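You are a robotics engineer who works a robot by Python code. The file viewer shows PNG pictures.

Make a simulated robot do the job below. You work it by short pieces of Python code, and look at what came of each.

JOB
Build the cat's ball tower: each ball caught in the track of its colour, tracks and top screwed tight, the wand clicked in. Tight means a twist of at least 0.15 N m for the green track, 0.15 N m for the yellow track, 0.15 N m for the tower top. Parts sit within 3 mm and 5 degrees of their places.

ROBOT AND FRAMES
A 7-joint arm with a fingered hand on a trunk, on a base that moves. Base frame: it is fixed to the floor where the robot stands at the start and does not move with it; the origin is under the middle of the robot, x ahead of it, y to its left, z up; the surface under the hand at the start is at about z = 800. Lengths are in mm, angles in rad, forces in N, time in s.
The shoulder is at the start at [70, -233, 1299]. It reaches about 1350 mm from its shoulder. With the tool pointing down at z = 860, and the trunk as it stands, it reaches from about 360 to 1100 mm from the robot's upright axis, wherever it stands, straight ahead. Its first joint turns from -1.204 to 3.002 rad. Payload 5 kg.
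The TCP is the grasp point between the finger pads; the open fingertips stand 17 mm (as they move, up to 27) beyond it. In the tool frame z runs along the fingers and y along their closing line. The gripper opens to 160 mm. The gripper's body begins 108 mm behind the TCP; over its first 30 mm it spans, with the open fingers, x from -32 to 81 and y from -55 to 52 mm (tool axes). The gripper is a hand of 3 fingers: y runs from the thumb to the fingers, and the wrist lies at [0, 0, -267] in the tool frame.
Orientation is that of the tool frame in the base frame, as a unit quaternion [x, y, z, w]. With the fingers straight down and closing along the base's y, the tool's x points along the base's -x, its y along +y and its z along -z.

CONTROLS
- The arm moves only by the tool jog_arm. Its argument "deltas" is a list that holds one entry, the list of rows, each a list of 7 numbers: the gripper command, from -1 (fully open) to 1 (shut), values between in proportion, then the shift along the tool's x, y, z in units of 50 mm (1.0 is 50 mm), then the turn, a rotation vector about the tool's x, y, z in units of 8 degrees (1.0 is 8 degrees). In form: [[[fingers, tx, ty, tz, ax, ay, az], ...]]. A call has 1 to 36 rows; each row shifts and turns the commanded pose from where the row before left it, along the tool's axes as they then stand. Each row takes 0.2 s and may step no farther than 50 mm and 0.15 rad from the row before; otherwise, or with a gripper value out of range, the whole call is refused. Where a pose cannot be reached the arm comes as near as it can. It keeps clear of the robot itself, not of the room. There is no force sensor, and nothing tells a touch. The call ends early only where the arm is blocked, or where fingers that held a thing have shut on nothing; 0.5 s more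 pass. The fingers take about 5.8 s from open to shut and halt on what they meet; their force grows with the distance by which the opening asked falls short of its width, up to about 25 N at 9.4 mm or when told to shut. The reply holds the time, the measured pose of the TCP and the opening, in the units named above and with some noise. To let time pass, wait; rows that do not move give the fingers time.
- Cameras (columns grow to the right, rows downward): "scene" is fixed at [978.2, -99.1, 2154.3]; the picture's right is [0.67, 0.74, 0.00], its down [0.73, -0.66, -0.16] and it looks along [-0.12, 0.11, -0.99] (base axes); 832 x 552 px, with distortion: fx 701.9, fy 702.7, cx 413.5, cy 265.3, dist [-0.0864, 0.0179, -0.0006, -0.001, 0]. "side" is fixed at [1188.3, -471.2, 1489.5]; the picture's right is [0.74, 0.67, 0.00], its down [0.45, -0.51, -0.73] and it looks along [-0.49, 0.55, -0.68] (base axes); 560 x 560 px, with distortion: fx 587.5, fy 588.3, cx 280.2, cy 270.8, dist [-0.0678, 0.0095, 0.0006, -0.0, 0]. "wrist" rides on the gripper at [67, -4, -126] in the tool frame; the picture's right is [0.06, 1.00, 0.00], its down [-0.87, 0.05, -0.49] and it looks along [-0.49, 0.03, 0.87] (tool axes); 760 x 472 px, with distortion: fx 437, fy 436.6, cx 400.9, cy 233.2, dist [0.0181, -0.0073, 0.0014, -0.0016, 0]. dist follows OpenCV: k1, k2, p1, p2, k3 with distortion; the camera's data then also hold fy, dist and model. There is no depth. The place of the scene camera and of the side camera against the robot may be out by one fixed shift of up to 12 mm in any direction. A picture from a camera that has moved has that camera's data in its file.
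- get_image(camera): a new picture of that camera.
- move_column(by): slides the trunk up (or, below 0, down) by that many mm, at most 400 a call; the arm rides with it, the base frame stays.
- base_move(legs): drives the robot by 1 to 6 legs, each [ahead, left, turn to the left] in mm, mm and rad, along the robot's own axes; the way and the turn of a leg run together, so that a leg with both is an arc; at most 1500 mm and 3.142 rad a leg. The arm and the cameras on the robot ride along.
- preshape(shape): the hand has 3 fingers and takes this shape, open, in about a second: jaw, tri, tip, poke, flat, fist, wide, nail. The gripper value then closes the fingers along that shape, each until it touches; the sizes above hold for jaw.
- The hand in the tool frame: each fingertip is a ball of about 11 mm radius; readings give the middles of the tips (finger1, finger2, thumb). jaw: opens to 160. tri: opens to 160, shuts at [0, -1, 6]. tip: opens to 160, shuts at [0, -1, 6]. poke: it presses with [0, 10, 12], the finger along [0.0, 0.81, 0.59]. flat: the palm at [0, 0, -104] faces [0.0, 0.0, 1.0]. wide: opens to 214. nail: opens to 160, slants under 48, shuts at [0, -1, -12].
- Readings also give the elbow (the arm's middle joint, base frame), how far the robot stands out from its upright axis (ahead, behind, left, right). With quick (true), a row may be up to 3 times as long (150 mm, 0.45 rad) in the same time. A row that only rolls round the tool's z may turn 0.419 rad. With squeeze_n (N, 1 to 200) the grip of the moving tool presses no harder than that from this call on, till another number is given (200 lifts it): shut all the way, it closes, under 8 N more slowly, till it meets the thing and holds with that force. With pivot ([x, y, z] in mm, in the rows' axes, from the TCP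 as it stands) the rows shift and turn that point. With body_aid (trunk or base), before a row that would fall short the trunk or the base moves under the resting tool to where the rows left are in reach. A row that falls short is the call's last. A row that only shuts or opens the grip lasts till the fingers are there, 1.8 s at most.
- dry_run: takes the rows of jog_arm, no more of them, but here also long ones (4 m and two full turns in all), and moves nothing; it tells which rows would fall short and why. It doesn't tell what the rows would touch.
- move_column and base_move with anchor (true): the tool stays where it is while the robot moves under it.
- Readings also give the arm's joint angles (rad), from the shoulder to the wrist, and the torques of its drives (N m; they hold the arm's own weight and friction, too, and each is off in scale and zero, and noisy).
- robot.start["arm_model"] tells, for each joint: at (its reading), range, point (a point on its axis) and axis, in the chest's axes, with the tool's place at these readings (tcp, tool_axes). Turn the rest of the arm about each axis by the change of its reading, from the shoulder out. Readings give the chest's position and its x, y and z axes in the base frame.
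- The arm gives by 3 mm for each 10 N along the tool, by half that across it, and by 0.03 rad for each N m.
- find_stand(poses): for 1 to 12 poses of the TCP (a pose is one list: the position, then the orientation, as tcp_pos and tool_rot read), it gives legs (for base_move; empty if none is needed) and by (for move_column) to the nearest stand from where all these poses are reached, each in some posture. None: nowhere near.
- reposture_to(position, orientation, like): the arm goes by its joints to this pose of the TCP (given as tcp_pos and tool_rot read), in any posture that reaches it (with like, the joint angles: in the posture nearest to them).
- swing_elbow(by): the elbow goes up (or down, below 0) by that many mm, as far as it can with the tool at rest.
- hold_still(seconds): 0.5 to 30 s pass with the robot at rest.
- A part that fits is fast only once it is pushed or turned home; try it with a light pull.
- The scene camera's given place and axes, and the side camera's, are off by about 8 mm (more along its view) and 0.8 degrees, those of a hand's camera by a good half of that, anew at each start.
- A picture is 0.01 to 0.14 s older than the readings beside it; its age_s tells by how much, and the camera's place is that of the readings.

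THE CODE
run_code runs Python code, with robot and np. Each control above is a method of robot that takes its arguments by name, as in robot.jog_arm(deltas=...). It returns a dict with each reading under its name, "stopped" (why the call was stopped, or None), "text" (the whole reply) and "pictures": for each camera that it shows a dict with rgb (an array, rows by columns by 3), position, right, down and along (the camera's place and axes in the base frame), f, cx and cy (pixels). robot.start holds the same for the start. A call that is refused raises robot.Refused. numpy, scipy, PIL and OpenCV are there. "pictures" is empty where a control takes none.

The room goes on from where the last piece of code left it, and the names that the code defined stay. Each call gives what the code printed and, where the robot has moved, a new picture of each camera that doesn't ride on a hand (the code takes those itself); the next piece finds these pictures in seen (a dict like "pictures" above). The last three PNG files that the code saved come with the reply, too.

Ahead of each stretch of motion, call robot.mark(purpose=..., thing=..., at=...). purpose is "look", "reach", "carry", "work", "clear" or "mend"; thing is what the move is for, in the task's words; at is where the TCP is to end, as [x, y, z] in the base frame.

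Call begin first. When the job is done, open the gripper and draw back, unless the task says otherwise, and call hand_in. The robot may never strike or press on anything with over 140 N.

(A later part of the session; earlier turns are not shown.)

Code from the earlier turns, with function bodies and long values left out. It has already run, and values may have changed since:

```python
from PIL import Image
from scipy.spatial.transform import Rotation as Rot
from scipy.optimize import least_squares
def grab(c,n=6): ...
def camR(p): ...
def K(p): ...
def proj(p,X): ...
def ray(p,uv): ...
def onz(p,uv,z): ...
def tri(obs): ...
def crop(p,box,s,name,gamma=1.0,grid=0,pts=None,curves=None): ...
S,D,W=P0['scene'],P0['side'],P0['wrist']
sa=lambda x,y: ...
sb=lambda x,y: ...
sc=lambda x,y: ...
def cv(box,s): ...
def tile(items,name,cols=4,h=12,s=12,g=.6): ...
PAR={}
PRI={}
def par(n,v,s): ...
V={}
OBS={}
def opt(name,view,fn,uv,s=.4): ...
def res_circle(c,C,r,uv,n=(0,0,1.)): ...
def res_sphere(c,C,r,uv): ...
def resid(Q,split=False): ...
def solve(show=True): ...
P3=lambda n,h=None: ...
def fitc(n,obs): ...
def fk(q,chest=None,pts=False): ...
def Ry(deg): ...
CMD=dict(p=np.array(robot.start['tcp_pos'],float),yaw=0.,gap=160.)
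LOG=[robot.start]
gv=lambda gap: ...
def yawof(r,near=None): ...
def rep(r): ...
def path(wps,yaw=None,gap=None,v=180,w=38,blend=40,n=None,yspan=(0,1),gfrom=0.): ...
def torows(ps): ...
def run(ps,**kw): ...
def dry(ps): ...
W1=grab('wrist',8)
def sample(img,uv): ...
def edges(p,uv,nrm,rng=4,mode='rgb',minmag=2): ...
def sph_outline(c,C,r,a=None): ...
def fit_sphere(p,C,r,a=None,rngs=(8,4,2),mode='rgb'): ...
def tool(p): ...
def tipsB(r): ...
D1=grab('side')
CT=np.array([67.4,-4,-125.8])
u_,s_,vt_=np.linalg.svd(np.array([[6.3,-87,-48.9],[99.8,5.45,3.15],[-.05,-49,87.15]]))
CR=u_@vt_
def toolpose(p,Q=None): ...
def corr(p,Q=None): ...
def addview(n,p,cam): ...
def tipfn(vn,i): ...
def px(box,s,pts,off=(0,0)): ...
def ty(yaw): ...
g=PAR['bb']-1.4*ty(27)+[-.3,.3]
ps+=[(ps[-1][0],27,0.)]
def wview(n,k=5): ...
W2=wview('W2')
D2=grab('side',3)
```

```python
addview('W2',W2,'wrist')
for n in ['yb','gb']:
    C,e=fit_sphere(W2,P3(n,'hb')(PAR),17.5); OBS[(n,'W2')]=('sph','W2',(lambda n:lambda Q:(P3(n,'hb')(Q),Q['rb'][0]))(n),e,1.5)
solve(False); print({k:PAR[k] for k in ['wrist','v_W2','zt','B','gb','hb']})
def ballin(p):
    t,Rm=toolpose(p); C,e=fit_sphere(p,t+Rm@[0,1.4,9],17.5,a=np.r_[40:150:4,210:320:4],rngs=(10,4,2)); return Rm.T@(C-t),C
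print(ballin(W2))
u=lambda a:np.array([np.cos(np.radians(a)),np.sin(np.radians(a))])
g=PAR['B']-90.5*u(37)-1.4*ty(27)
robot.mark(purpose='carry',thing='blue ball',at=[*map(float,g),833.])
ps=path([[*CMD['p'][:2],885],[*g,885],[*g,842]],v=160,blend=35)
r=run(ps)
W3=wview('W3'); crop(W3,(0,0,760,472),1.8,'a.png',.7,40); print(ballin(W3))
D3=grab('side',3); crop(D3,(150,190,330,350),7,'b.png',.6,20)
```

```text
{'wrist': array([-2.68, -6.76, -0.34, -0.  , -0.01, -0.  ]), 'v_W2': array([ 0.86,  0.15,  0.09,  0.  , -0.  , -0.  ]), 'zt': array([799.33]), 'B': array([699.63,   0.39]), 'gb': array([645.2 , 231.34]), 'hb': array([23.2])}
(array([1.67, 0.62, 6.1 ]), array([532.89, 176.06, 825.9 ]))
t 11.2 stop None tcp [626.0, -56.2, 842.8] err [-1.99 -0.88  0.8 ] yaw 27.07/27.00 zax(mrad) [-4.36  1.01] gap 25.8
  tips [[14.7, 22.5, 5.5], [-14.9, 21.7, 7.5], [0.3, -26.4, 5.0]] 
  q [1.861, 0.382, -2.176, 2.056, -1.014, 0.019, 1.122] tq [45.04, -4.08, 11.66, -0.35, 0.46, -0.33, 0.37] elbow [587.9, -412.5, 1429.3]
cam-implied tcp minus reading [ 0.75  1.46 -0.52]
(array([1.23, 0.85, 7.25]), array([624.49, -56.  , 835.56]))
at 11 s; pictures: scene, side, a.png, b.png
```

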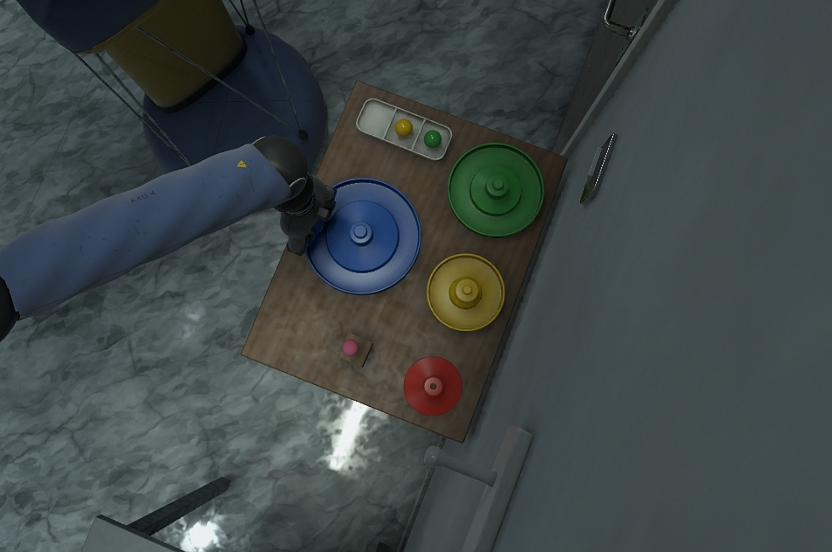

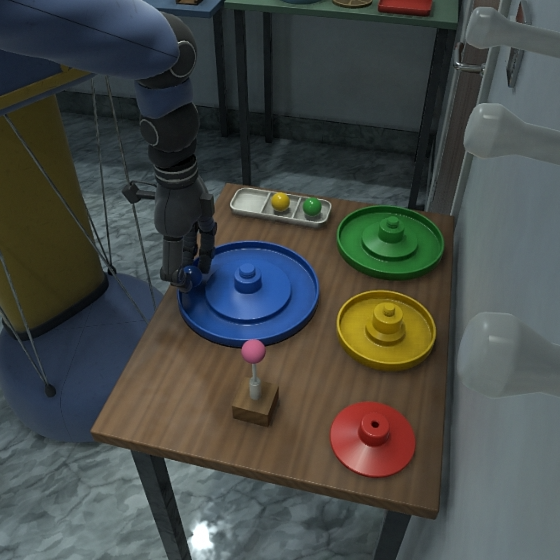

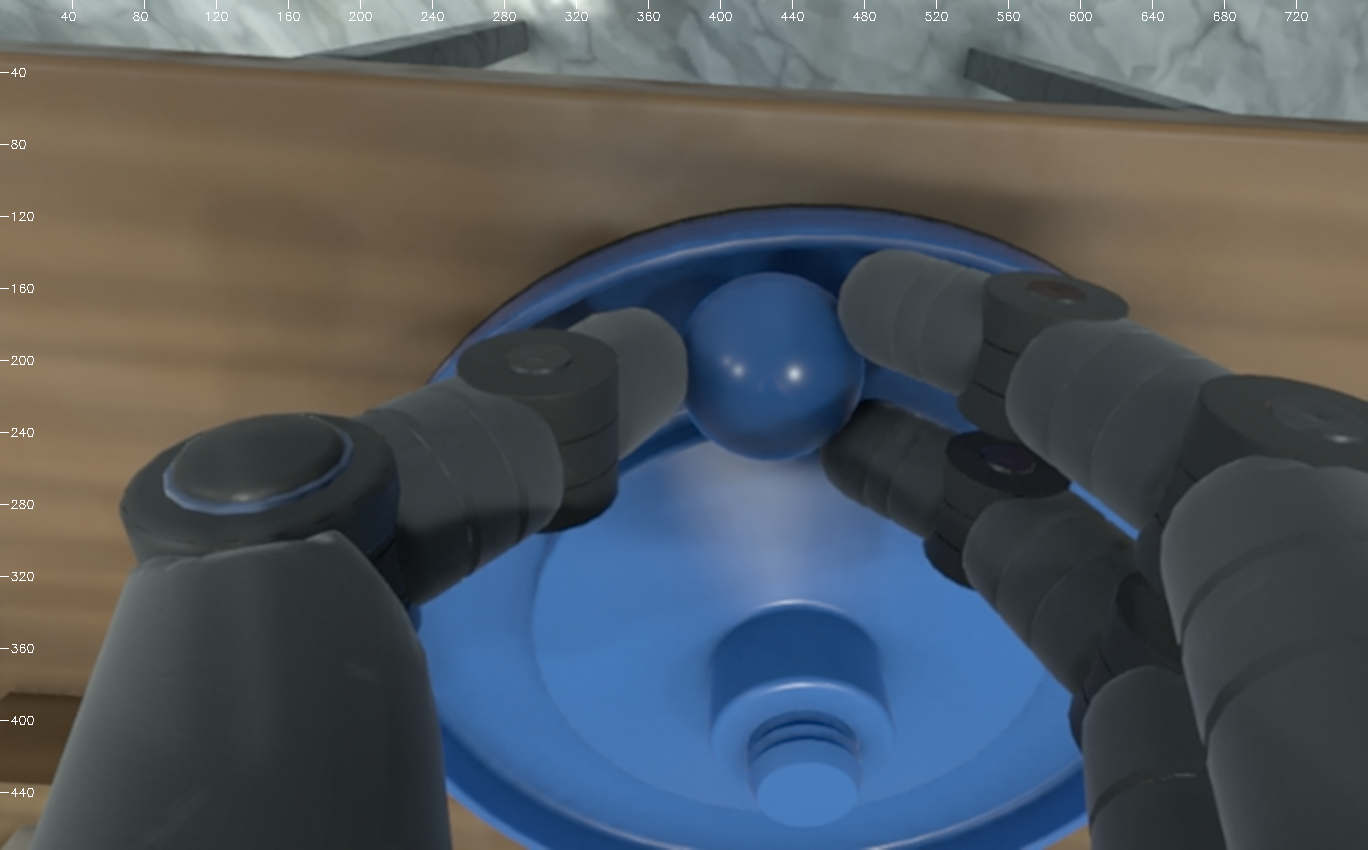

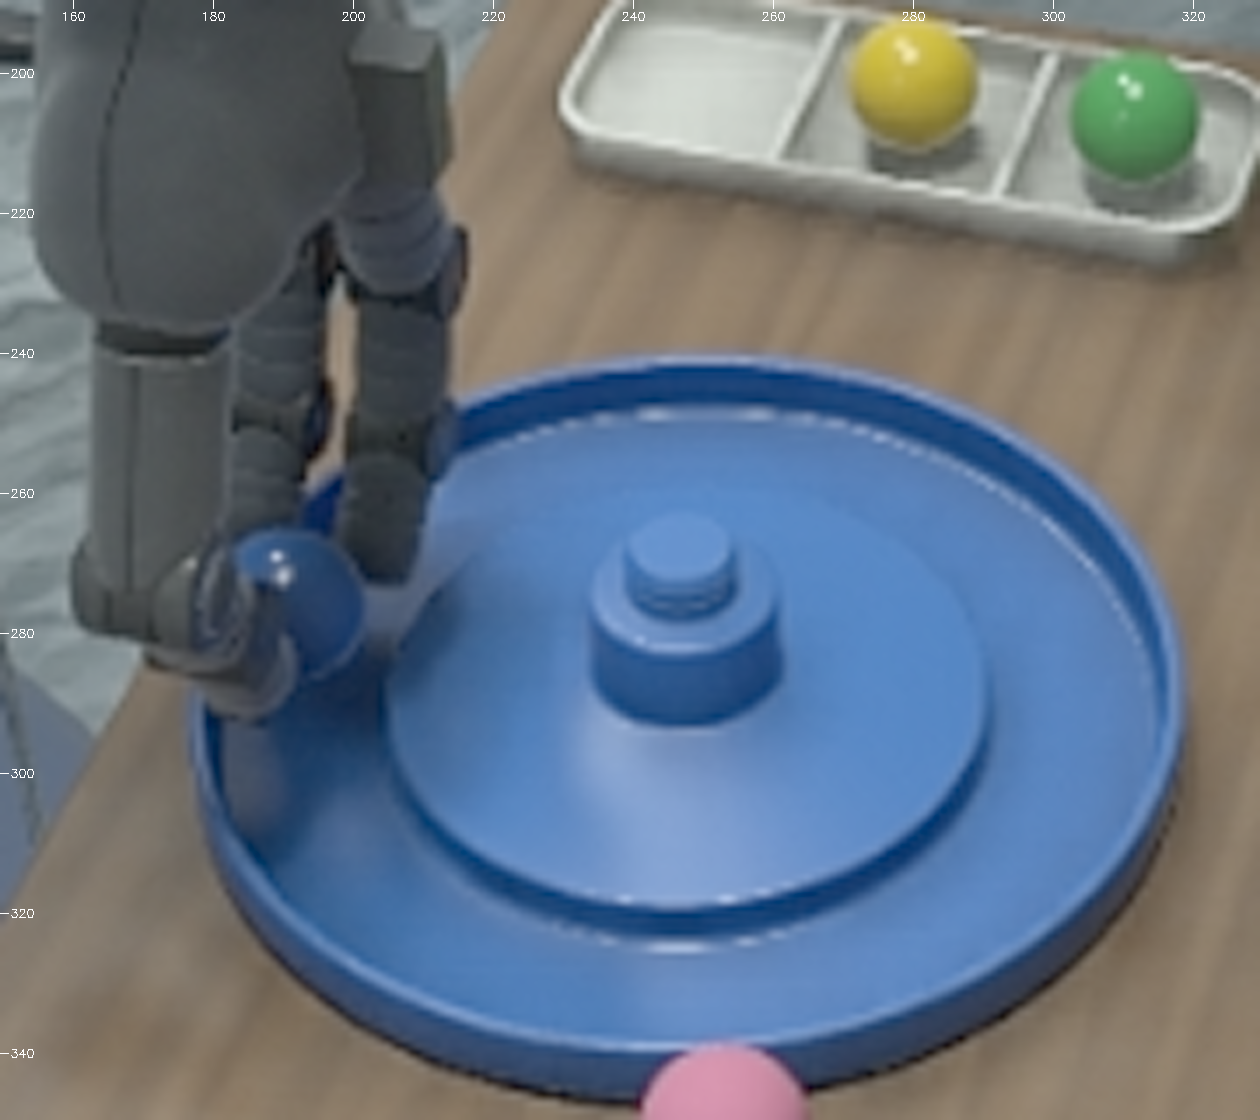

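```python
def circ_outline(c,C,r,side='all',n=(0,0,1.),step=4):
    n=np.array(n,float);n/=np.linalg.norm(n); e1=np.cross([0,1.,0],n);e1/=np.linalg.norm(e1);e2=np.cross(n,e1)
    a=np.radians(np.arange(0,360,step)); e=np.outer(np.cos(a),e1)+np.outer(np.sin(a),e2); X=C+r*e
    v=c['position']-X; v/=np.linalg.norm(v,axis=1)[:,None]; f=(v*e).sum(1)
    k=(f>.08) if side=='near' else (f<-.03) if side=='far' else np.ones(len(a),bool)
    k&=(-v@c['along'])>.5
    if not k.any(): return np.zeros((0,2)),np.zeros((0,2))
    uv=proj(c,X[k]); b=proj(c,X[k]+.1*np.cross(n,e[k]))-uv; b/=np.linalg.norm(b,axis=1)[:,None]; nr=np.c_[b[:,1],-b[:,0]]
    nr*=np.sign(((proj(c,X[k]+.1*e[k])-uv)*nr).sum(1))[:,None]
    return uv,nr
def chroma(col):
    def f(I):
        R_,G_,B_=I[...,0],I[...,1],I[...,2]
        return {'B':B_-R_,'G':G_-(R_+B_)/2-.5*np.abs(R_-B_),'Y':(G_-B_),'R':R_-G_-np.abs(G_-B_)}[col]
    return f
THR={'B':22,'G':14,'Y':40,'R':30}
def circ_edges(p,c,C,r,side,col,rng,n=(0,0,1.),step=4,mode='rgb'):
    uv,nr=circ_outline(c,C,r,side,n,step)
    if len(uv)==0: return uv
    k=chroma(col)(sample(np.asarray(p['rgb'],float),uv-nr*(3 if p['cam']=='wrist' else 2)))>THR[col]
    return edges(p,uv[k],nr[k],rng,mode,1.2) if k.any() else uv[:0]
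def fit_circ(p,C,r,side,col,rngs=(6,3,2),step=4,w=.3):
    c=corr(p); x=np.r_[C[:2],r]; x0=x.copy()
    for rng in rngs:
        e=circ_edges(p,c,np.r_[x[:2],C[2]],x[2],side,col,rng,step=step)
        if len(e)<5: return x,e[:0]
        x=least_squares(lambda x:np.r_[res_circle(c,np.r_[x[:2],C[2]],x[2],e),(x-x0)*[.05,.05,w]],x,loss='cauchy',f_scale=.4).x
    return x,e[np.abs(res_circle(c,np.r_[x[:2],C[2]],x[2],e))<.5]
FE={'B':dict(out=(115,18.5,'far'),bot=(115,.5,'near'),cone=(69.5,14.3,'all'),hubb=(22.3,23.3,'near'),stud=(11.6,58.5,'all')),
    'G':dict(out=(95,18.5,'far'),bot=(94.7,2.5,'near'),cone=(49.7,14.3,'all'),hubb=(22.3,23.3,'near'),stud=(9.4,58.5,'all')),
    'Y':dict(out=(75,18.5,'far'),bot=(74.7,2.5,'near'),cone=(29.7,14.3,'all'),hubb=(22.3,23.3,'near'),stud=(7.4,58.5,'all'))}
for n in FE:
    for k,(r_,h_,sd) in FE[n].items(): par(n+k,[r_,h_],[.7,1.5])
def cfn(n,k,pos=None,dz=0): return lambda Q:(np.r_[Q[pos or n],Q['zt'][0]+Q[n+k][1]+dz],Q[n+k][0])
def addtrack(n,vn,ks=None,rngs=None):
    cur=[]; p=V[vn]; wr=p['cam']=='wrist'
    for k in ks or FE[n]:
        C,r_=cfn(n,k)(PAR); x,e=fit_circ(p,C,r_,FE[n][k][2],n,rngs or ((6,3,2) if wr else (1.6,1.4)),step=3 if r_>40 else 8)
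        if len(e)>=10: OBS[(n+k,vn)]=('circ',vn,cfn(n,k),e,(.3 if wr else .2)*np.sqrt(len(e))); cur.append(e)
    return cur
addview('W3',W3,'wrist')
crop(W3,(200,90,660,472),3,'a.png',.7,40,curves=addtrack('B','W3'))
crop(W,(70,0,640,370),2.4,'b.png',.7,40,curves=sum([addtrack(n,'W',rngs=(2.4,2)) for n in 'BGY'],[]))
solve()
```

```text
scene [  2.44  -0.55   4.54  -1.21 -10.1  -20.96] +- [4.97 4.65 3.58 3.53 3.72 3.19]
side [-1.87  8.6   1.32  1.34  7.27  2.4 ] +- [3.07 2.68 2.77 2.63 2.86 2.68]
wrist [-2.67 -6.82 -0.51 -3.53 -8.03 -5.31] +- [0.57 0.66 0.78 2.43 2.76 2.77]
v_W [ 0.35 -0.78  0.18 -0.17 -0.31  0.13] +- [0.6  0.58 0.61 1.76 1.8  1.79]
zt [799.39] +- [1.06]
c1 [441.41 203.72] +- [1.45 1.36]
c2 [847.87 416.62] +- [1.61 1.83]
c3 [1125.41 -112.49] +- [1.71 2.05]
c4 [ 720.79 -326.09] +- [1.81 1.59]
B [700.03   0.41] +- [0.74 0.75]
G [802.92 258.64] +- [0.93 0.98]
Y [915.72  78.7 ] +- [1.  1.2]
R [1007.32  -85.79] +- [1.4  1.72]
Wd [ 860.49 -151.62] +- [1.36 1.38]
gb [645.24 231.61] +- [0.77 0.73]
bb [534.22 176.17] +- [0.65 0.7 ]
yb [589.53 203.77] +- [0.67 0.69]
hs [58.19] +- [0.6]
hsB [57.91] +- [0.78]
hR [35.5] +- [1.82]
hW [121.85] +- [1.66]
hb [23.03] +- [0.83]
v_W1 [-1.08  0.79  0.   -0.71  2.21  0.63] +- [0.53 0.51 0.58 1.95 1.87 1.76]
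rb [17.64] +- [0.07]
rt [ 9.99  9.5  11.99] +- [0.29 1.   0.42]
tip0W [15.32 90.66  7.14] +- [0.52 0.57 0.64]
tip1W [-14.89  90.15   7.38] +- [0.7  0.73 0.67]
tip2W [  0.08 -91.97   5.21] +- [0.54 0.53 0.67]
tip0W1 [15.03 33.63  6.18] +- [0.5  0.49 0.75]
tip1W1 [-14.79  33.84   5.56] +- [0.51 0.5  0.66]
tip2W1 [ -0.16 -36.03   4.74] +- [0.55 0.53 0.76]
v_W2 [ 0.81  0.21  0.06  1.13 -2.28 -0.11] +- [0.58 0.51 0.59 1.98 1.91 1.84]
Bout [114.9   18.99] +- [0.46 0.97]
Bbot [114.88   0.92] +- [0.45 1.24]
Bcone [69.43 14.78] +- [0.24 0.65]
Bhubb [22.71 23.01] +- [0.31 0.79]
Bstud [11.03 58.3 ] +- [0.13 0.63]
Gout [95.03 18.56] +- [0.46 0.95]
Gbot [94.28  1.63] +- [0.45 1.29]
Gcone [49.59 14.71] +- [0.3  0.86]
Ghubb [22.46 22.75] +- [0.46 1.12]
Gstud [ 9.07 58.52] +- [0.27 0.76]
Yout [75.05 18.86] +- [0.5  0.91]
Ybot [74.14  1.93] +- [0.51 1.11]
Ycone [29.7  14.96] +- [0.34 0.85]
Yhubb [22.53 23.08] +- [0.5  0.99]
Ystud [ 7.11 58.64] +- [0.31 0.75]
v_W3 [-0.11 -0.19 -0.14 -0.47  0.13 -0.05] +- [0.65 0.58 0.64 1.84 1.86 1.97]
{('c1', 'S'): 0.13, ('c1', 'D'): 0.2, ('c2', 'S'): 0.07, ('c2', 'D'): 0.08, ('c3', 'S'): 0.18, ('c3', 'D'): 0.12, ('c4', 'S'): 0.13, ('c4', 'D'): 0.11, ('B', 'S'): 0.31, ('B', 'D'): 0.07, ('B', 'W'): 0.22, ('G', 'S'): 0.19, ('G', 'D'): 0.2, ('G', 'W'): 0.15, ('Y', 'S'): 0.15, ('Y', 'D'): 0.08, ('Y', 'W'): 0.15, ('R', 'S'): 0.01, ('R', 'D'): 0.01, ('Wd', 'S'): 0.12, ('Wd', 'D'): 0.08, ('gb', 'S'): 0.04, ('gb', 'D'): 0.09, ('gb', 'W'): 0.29, ('bb', 'S'): 0.1, ('bb', 'D'): 0.29, ('yb', 'D'): 0.28, ('bb', 'W1'): 0.68, ('bb', 'S1'): 0.16, ('yb', 'W1'): 0.73, ('yb', 'S1'): 0.25, ('gb', 'W1'): 0.47, ('gb', 'S1'): 0.03, ('t2', 'W'): 0.37, ('t0', 'W'): 0.33, ('t2', 'W1'): 0.3, ('t0', 'W1'): 0.32, ('t1', 'W1'): 0.62, ('t0', 'D'): 0.16, ('t1', 'D'): 0.22, ('t2', 'D'):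 0.41, ('t1', 'D1'): 0.46, ('t1', 'S1'): 0.54, ('t2', 'S'): 0.82, ('yb', 'W2'): 0.63, ('gb', 'W2'): 0.73, ('Bbot', 'W3'): 0.24, ('Bcone', 'W3'): 0.31, ('Bhubb', 'W3'): 0.59, ('Bstud', 'W3'): 0.17, ('Bout', 'W'): 0.19, ('Bcone', 'W'): 0.34, ('Bhubb', 'W'): 0.45, ('Bstud', 'W'): 0.36, ('Gout', 'W'): 0.13, ('Gbot', 'W'): 0.76, ('Gcone', 'W'): 0.19, ('Ghubb', 'W'): 0.29, ('Gstud', 'W'): 0.13, ('Yout', 'W'): 0.1, ('Ybot', 'W'): 0.78, ('Ycone', 'W'): 0.22, ('Yhubb', 'W'): 0.25, ('Ystud', 'W'): 0.16}
at 11 s; pictures: a.png, b.png
```

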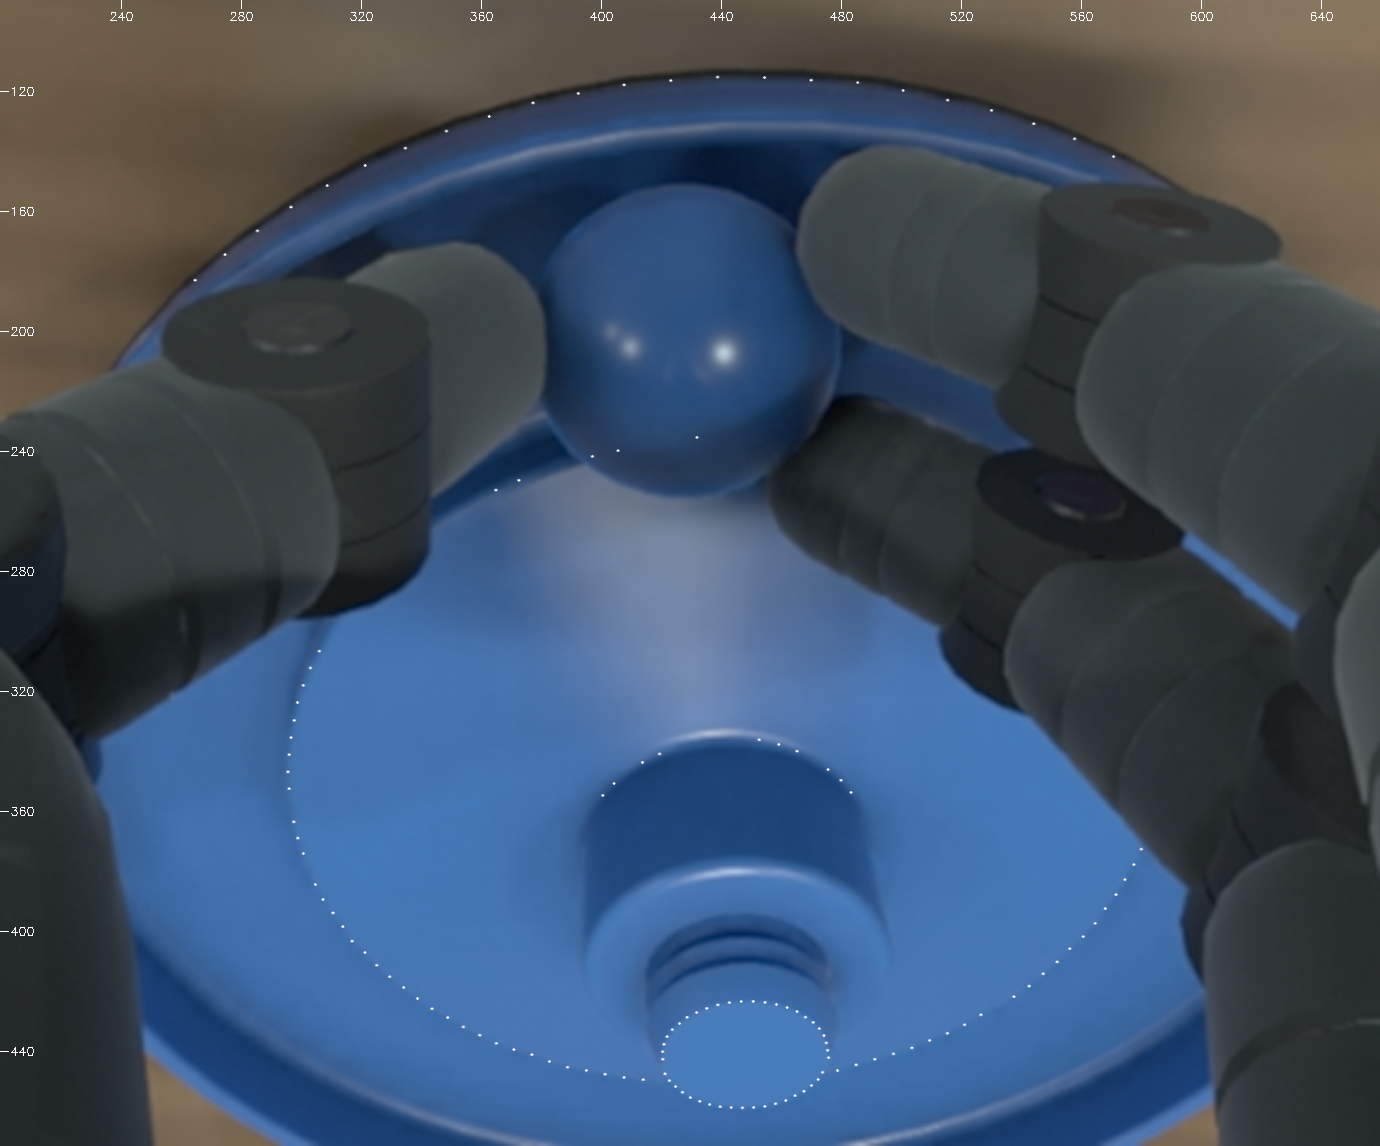

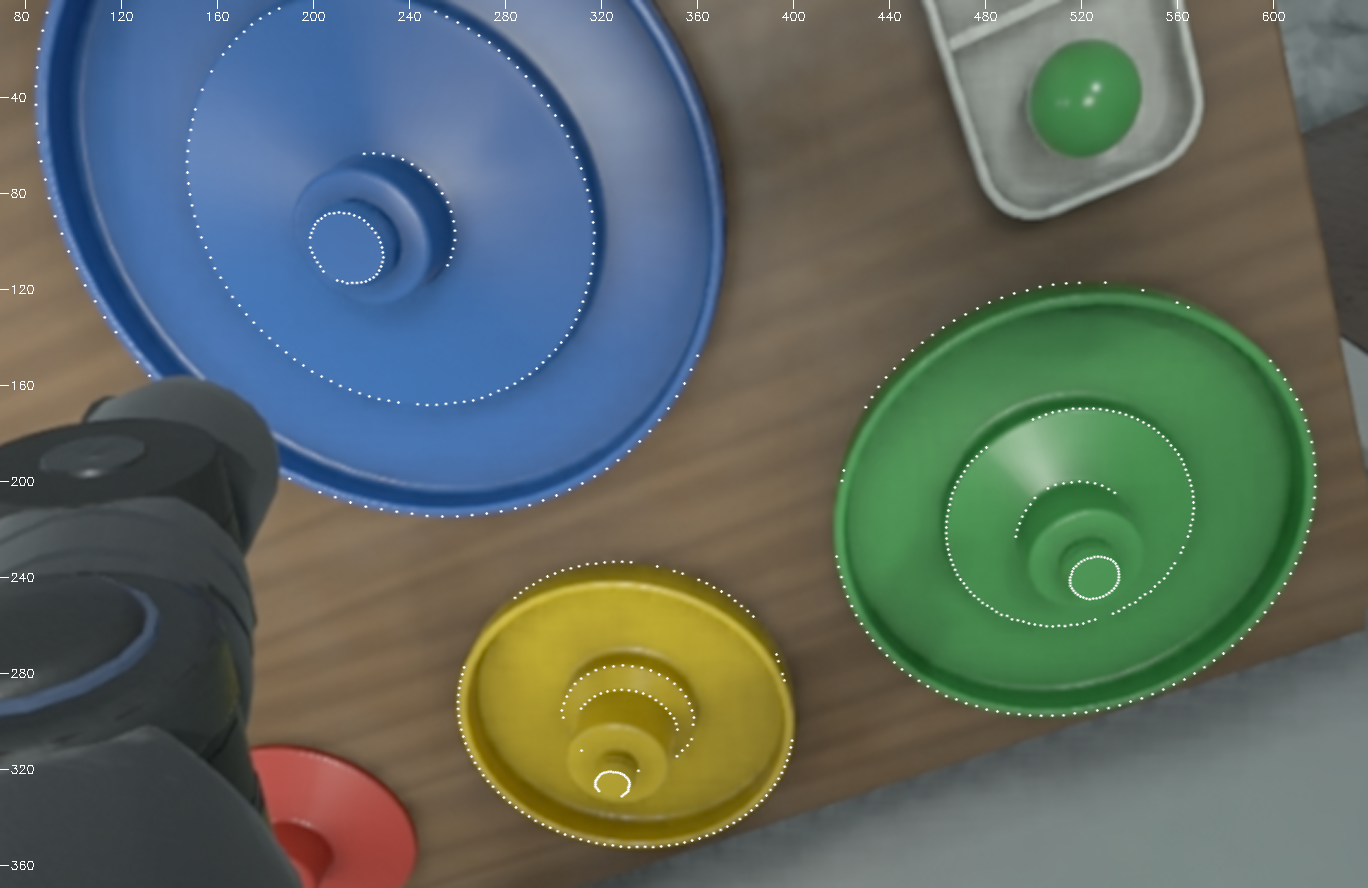

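```python
g=CMD['p'][:2]+4.5*u(37); z=831.8
T=tipsB(LOG[-1])+np.r_[g,z]-CMD['p']; print(np.linalg.norm(T[:,:2]-PAR['B'],axis=1),T[:,2]-PAR['zt'])
robot.mark(purpose='carry',thing='blue ball',at=[*map(float,g),z])
ps=path([[*g,z]],n=3); ps+=[(ps[-1][0],27,34.)]
r=run(ps)
G=PAR['G']+[1.2,0]
robot.mark(purpose='reach',thing='green track',at=[*map(float,G),841.])
ps=path([[*g,915],[*G,915],[*G,885]],gap=56,v=170,blend=[45,28],gfrom=.03)
r=run(ps)
W4=wview('W4'); addview('W4',W4,'wrist'); cur=addtrack('G','W4'); solve(False); print({k:PAR[k] for k in ['wrist','v_W4','zt','B','G']})
crop(W4,(0,0,760,472),1.8,'a.png',.7,40,curves=cur)
```

```text
[102.18  72.6   97.26] [27.82 25.72 28.13]
t 13.1 stop None tcp [627.6, -52.3, 833.4] err [-3.98  0.32  1.6 ] yaw 27.07/27.00 zax(mrad) [-2.88  3.42] gap 33.4
  tips [[15.4, 25.7, 7.3], [-14.7, 26.1, 5.4], [0.1, -28.7, 4.8]] 
  q [1.845, 0.375, -2.178, 2.04, -1.011, 0.01, 1.117] tq [44.35, -3.3, 11.65, -0.73, 0.72, -0.18, 0.37] elbow [590.0, -410.9, 1420.9]
t 17.7 stop None tcp [802.9, 259.8, 885.9] err [-1.22  1.16  0.9 ] yaw 27.07/27.00 zax(mrad) [-2.41  1.48] gap 55.7
  tips [[14.5, 38.1, 7.3], [-15.1, 39.1, 6.3], [0.0, -39.4, 5.1]] 
  q [1.806, -0.187, -2.105, 1.227, -1.089, 0.405, 0.979] tq [50.79, 3.07, 11.97, -6.67, 0.46, -0.07, 0.21] elbow [604.3, -95.2, 1410.3]
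cam-implied tcp minus reading [ 1.39 -0.68  0.81]
{'wrist': array([-2.52, -6.74, -0.67, -0.  , -0.01, -0.  ]), 'v_W4': array([-0.92, -0.3 , -0.2 , -0.  ,  0.  , -0.  ]), 'zt': array([799.3]), 'B': array([700.34,   0.33]), 'G': array([803.81, 258.79])}
at 18 s; pictures: scene, side, a.png
```

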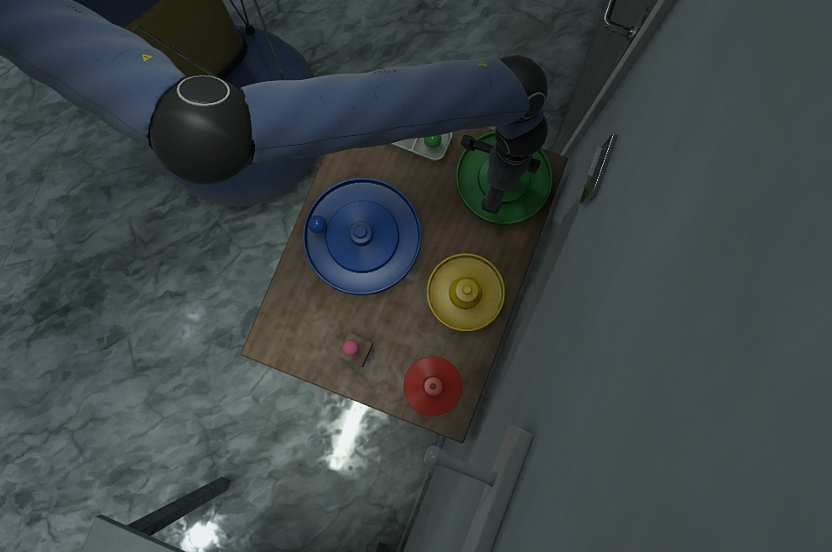

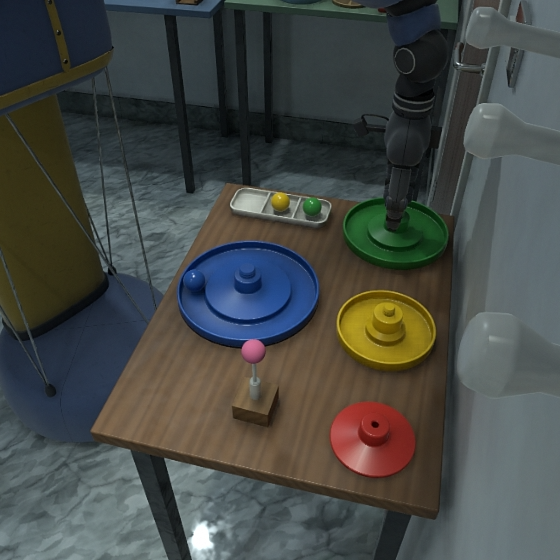

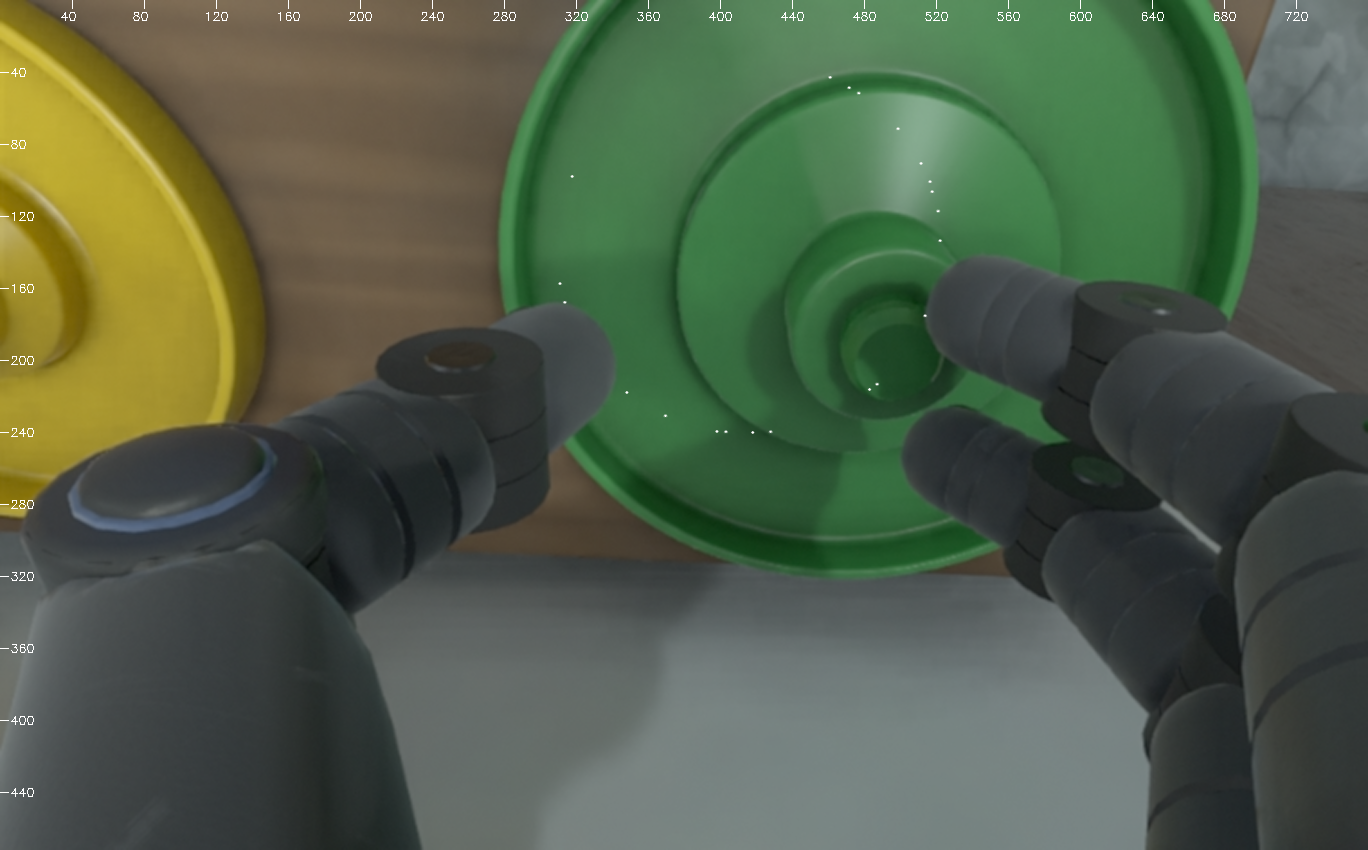

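```python
print(np.array([p for p,_,_ in ps]))
for k in [k for k in OBS if k[1]=='W4']: del OBS[k]
solve(False)
def loc(n,p,xy,dz=0,ks=None,rngs=None,free=(0,1)):
    # pose of a track in one view: x, y, dz, tilt
    c=corr(p); wr=p['cam']=='wrist'; x=np.r_[xy,dz,0,0].astype(float); free=list(free); z0=PAR['zt'][0]
    def geo(x,k):
        nn=np.r_[x[3:5]/1000,1.];nn/=np.linalg.norm(nn); return np.r_[x[:2],z0+x[2]]+nn*PAR[n+k][1],PAR[n+k][0],nn
    for rng in rngs or ((8,5,3,2) if wr else (3,2,1.6)):
        E={}
        for k in ks or FE[n]:
            C,r_,nn=geo(x,k); e=circ_edges(p,c,C,r_,FE[n][k][2],n,rng,nn,3 if r_>40 else 6)
            if len(e): E[k]=e
        def f(y):
            xx=x.copy();xx[free]=y
            return np.concatenate([res_circle(c,*geo(xx,k)[:2],e,geo(xx,k)[2]) for k,e in E.items()])
        s=least_squares(f,x[free],loss='cauchy',f_scale=.5); x[free]=s.x
    return x,[circ_outline(c,*geo(x,k)[:2],FE[n][k][2],geo(x,k)[2],6)[0] for k in E],(len(s.fun),int((np.abs(s.fun)<.7).sum()))
g0=onz(corr(W4),(499,200),PAR['zt'][0]+58.5)[0][:2]
x,cur,q=loc('G',W4,g0); print('wrist',x,q)
S4=grab('scene');D4=grab('side');addview('S4',S4,'scene');addview('D4',D4,'side')
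for n,p0 in [('G',x[:2]),('B',PAR['B']),('Y',PAR['Y'])]:
    print(n,PAR[n],'before',loc(n,S,PAR[n],ks=['out','cone'])[0][:2],loc(n,D,PAR[n],ks=['out','cone'])[0][:2],'now',loc(n,S4,p0,ks=['out','cone'])[0][:2],loc(n,D4,p0,ks=['out','cone'])[0][:2])
xy,cy_,q=loc('Y',W4,PAR['Y']); print('Y wrist',xy,q)
crop(W4,(0,0,760,472),1.8,'a.png',.7,40,curves=cur+cy_)
crop(D4,(320,130,470,290),7,'b.png',.6,20)
```

```text
[[631.58 -52.62 837.46]
 [631.58 -52.62 854.44]
 [632.1  -51.67 882.68]
 [641.03 -35.56 909.69]
 [657.11  -6.56 915.  ]
 [673.58  23.15 915.  ]
 [690.04  52.85 915.  ]
 [706.51  82.55 915.  ]
 [722.98 112.26 915.  ]
 [739.44 141.96 915.  ]
 [755.91 171.67 915.  ]
 [772.37 201.37 915.  ]
 [788.84 231.07 915.  ]
 [801.38 253.7  906.43]
 [804.05 258.52 890.66]
 [804.12 258.64 885.  ]]
wrist [794.29 289.18   0.     0.     0.  ] (240, 151)
G [802.92 258.64] before [804.06 254.77] [802.22 259.13] now [794.77 287.97] [794.65 288.44]
B [700.03   0.41] before [703.89  -0.64] [700.16   0.68] now [703.38  -1.37] [700.16   0.67]
Y [915.72  78.7 ] before [917.35  75.52] [915.23  79.22] now [917.31  75.54] [915.17  79.19]
Y wrist [914.18  79.6    0.     0.     0.  ] (49, 43)
at 18 s; pictures: a.png, b.png
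```

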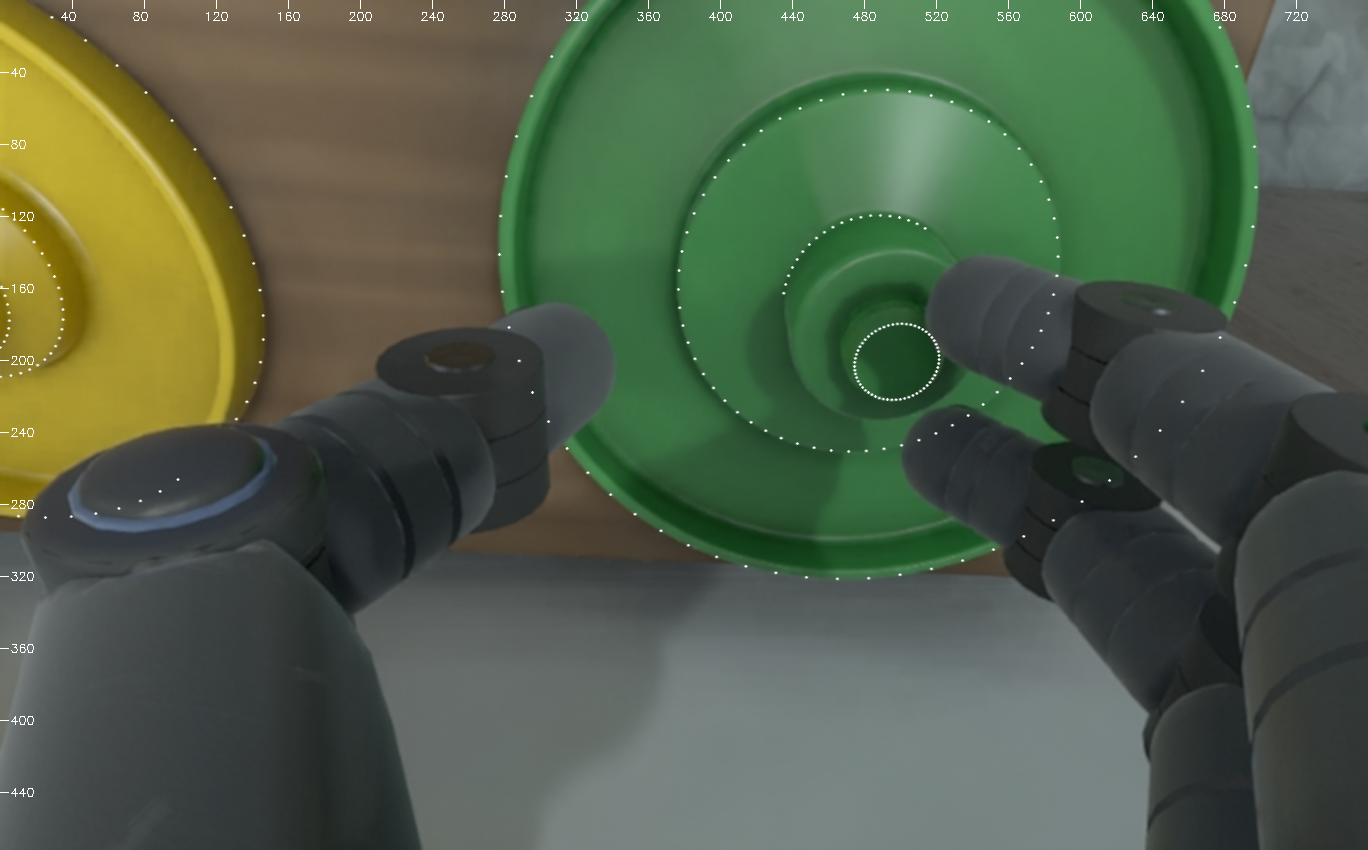

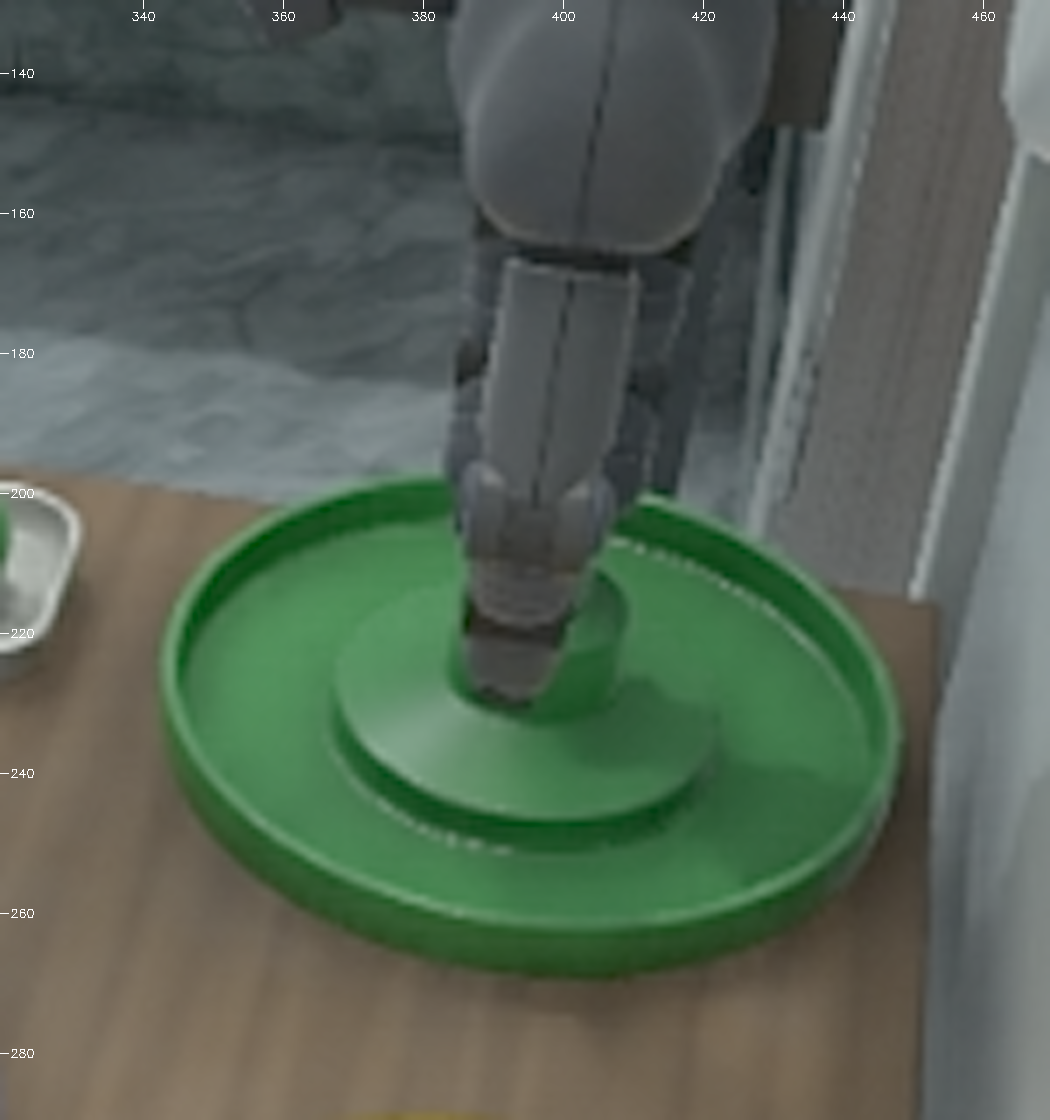

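```python
OFF=np.array([-.7,.4,1.1])
par('G2',[794.6,288.8],50)
def addtrack(n,vn,ks=None,rngs=None,pos=None):
    cur=[]; p=V[vn]; wr=p['cam']=='wrist'
    for k in ks or FE[n]:
        C,r_=cfn(n,k,pos)(PAR); x,e=fit_circ(p,C,r_,FE[n][k][2],n,rngs or ((6,3,2) if wr else (1.6,1.4)),step=3 if r_>40 else 8)
        if len(e)>=12: OBS[(n+k,vn)]=('circ',vn,cfn(n,k,pos),e,(.3 if wr else .2)*np.sqrt(len(e))); cur.append(e)
    return cur
addtrack('G','W4',['out','cone','stud'],(3,2),'G2');addtrack('Y','W4',['bot'],(4,2));addtrack('G','D4',['out','cone'],None,'G2')
solve(False); print({k:PAR[k] for k in ['wrist','v_W4','zt','B','G2','Y']})
g=np.r_[PAR['G2']-.5*ty(27),PAR['zt'][0]+41.5]-OFF
robot.mark(purpose='reach',thing='green track',at=[*map(float,g)])
ps=path([[*g[:2],885],g],v=70,blend=14)
r=run(ps)
W5=wview('W5'); x,cur,q=loc('G',W5,PAR['G2'],ks=['out','cone','stud'],free=(0,1,2)); t,Rm=tool(W5); print(x,q,Rm.T@(np.r_[x[:2],PAR['zt'][0]+x[2]]-t))
crop(W5,(0,0,760,472),1.8,'a.png',.7,40,curves=cur)
```

```text
{'wrist': array([-2.76, -6.76, -0.16, -0.  , -0.01, -0.01]), 'v_W4': array([ 0.82, -0.42, -0.64, -0.  , -0.  , -0.  ]), 'zt': array([799.34]), 'B': array([700.  ,   0.84]), 'G2': array([794.81, 288.48]), 'Y': array([915.37,  79.73])}
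t 19.8 stop None tcp [793.8, 289.0, 841.0] err [-1.93  1.37  1.26] yaw 27.07/27.00 zax(mrad) [-4.36  1.01] gap 55.7
  tips [[14.5, 38.1, 7.3], [-15.1, 39.1, 6.3], [0.0, -39.4, 5.1]] 
  q [1.749, -0.246, -2.133, 1.166, -1.066, 0.387, 0.991] tq [51.87, 2.05, 10.85, -7.29, 0.53, -0.05, 0.35] elbow [602.4, -64.4, 1375.1]
cam-implied tcp minus reading [0.05 0.06 1.08]
[794.86 288.7    0.75   0.     0.  ] (202, 170) [-0.94 -0.86 40.91]
at 20 s; pictures: scene, side, a.png
```

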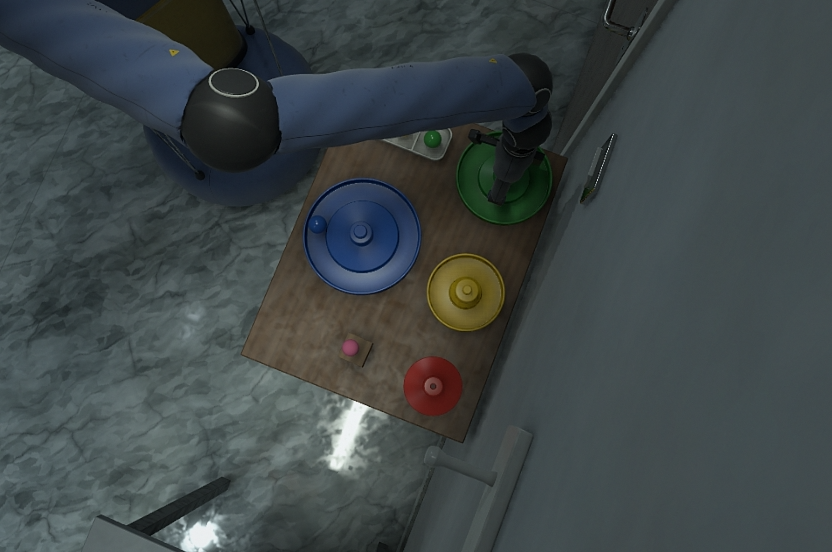

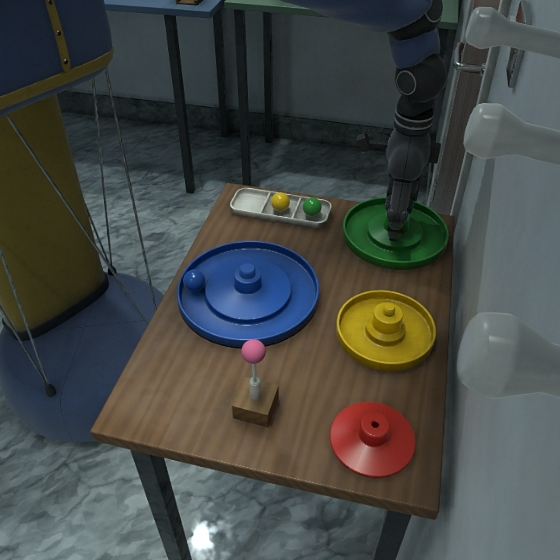

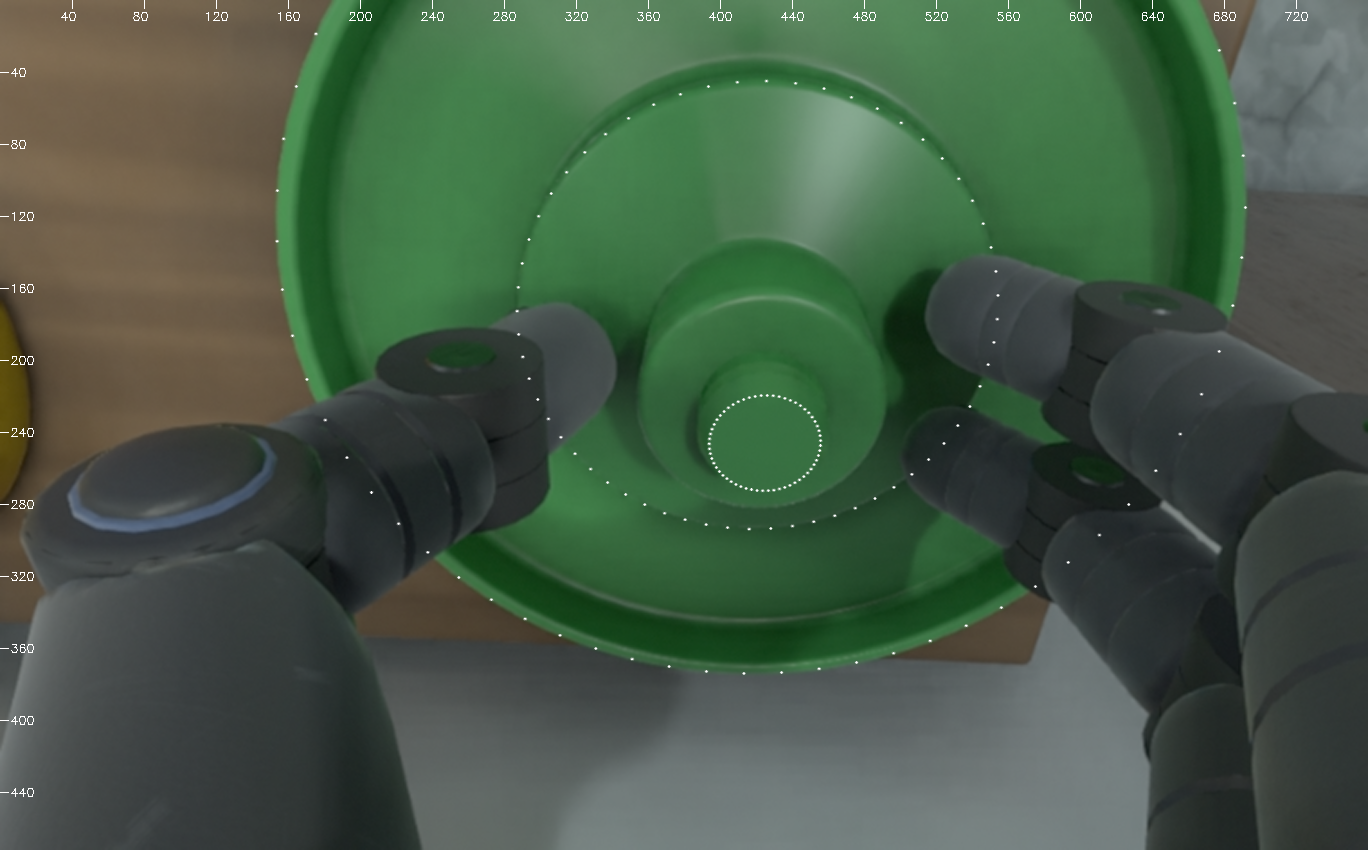

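```python
addview('W5',W5,'wrist'); addtrack('G','W5',['out','cone','stud'],(4,2),'G2'); solve(False)
r=run([(CMD['p'],27,0.)],squeeze_n=20)
def inhand(n,p,z0=41.5,ks=['out','cone','stud'],xy=(0,0)):
    t,Rm=toolpose(p); c0=t+Rm@[xy[0],xy[1],z0]
    x,cur,q=loc(n,p,c0[:2],c0[2]-PAR['zt'][0],ks=ks,free=(0,1,2,3,4),rngs=(10,6,4,3,2))
    o=Rm.T@(np.r_[x[:2],PAR['zt'][0]+x[2]]-t); nn=Rm.T@np.r_[x[3:5]/1000,1]
    print('part (x,y,dz,tilt)',x,q,'origin in tool',o,'axis in tool (mrad)',nn[:2]*1000)
    return x,o,nn,cur
W6=wview('W6'); inhand('G',W5); x,o,nn,cur=inhand('G',W6)
crop(W6,(0,0,760,472),1.8,'a.png',.7,40,curves=cur)
```

```text
t 21.6 stop None tcp [794.0, 289.0, 840.9] err [-1.73  1.37  1.16] yaw 27.07/27.00 zax(mrad) [-4.36  1.01] gap 37.3
  tips [[15.3, 24.0, 6.2], [-14.8, 25.2, 4.6], [-0.5, -31.9, 4.8]] 
  q [1.749, -0.246, -2.131, 1.166, -1.066, 0.387, 0.991] tq [51.99, 2.26, 10.9, -7.3, 0.32, -0.08, 0.37] elbow [602.4, -64.4, 1375.1]
cam-implied tcp minus reading [0.05 0.06 1.08]
part (x,y,dz,tilt) [794.85 288.56   0.02   0.16  -0.44] (202, 169) origin in tool [-0.98 -0.84 41.03] axis in tool (mrad) [3.74 1.91]
part (x,y,dz,tilt) [795.04 288.55   0.51   0.1   -0.4 ] (204, 172) origin in tool [-0.86 -0.99 40.92] axis in tool (mrad) [3.52 2.48]
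at 22 s; pictures: scene, side, a.png
```

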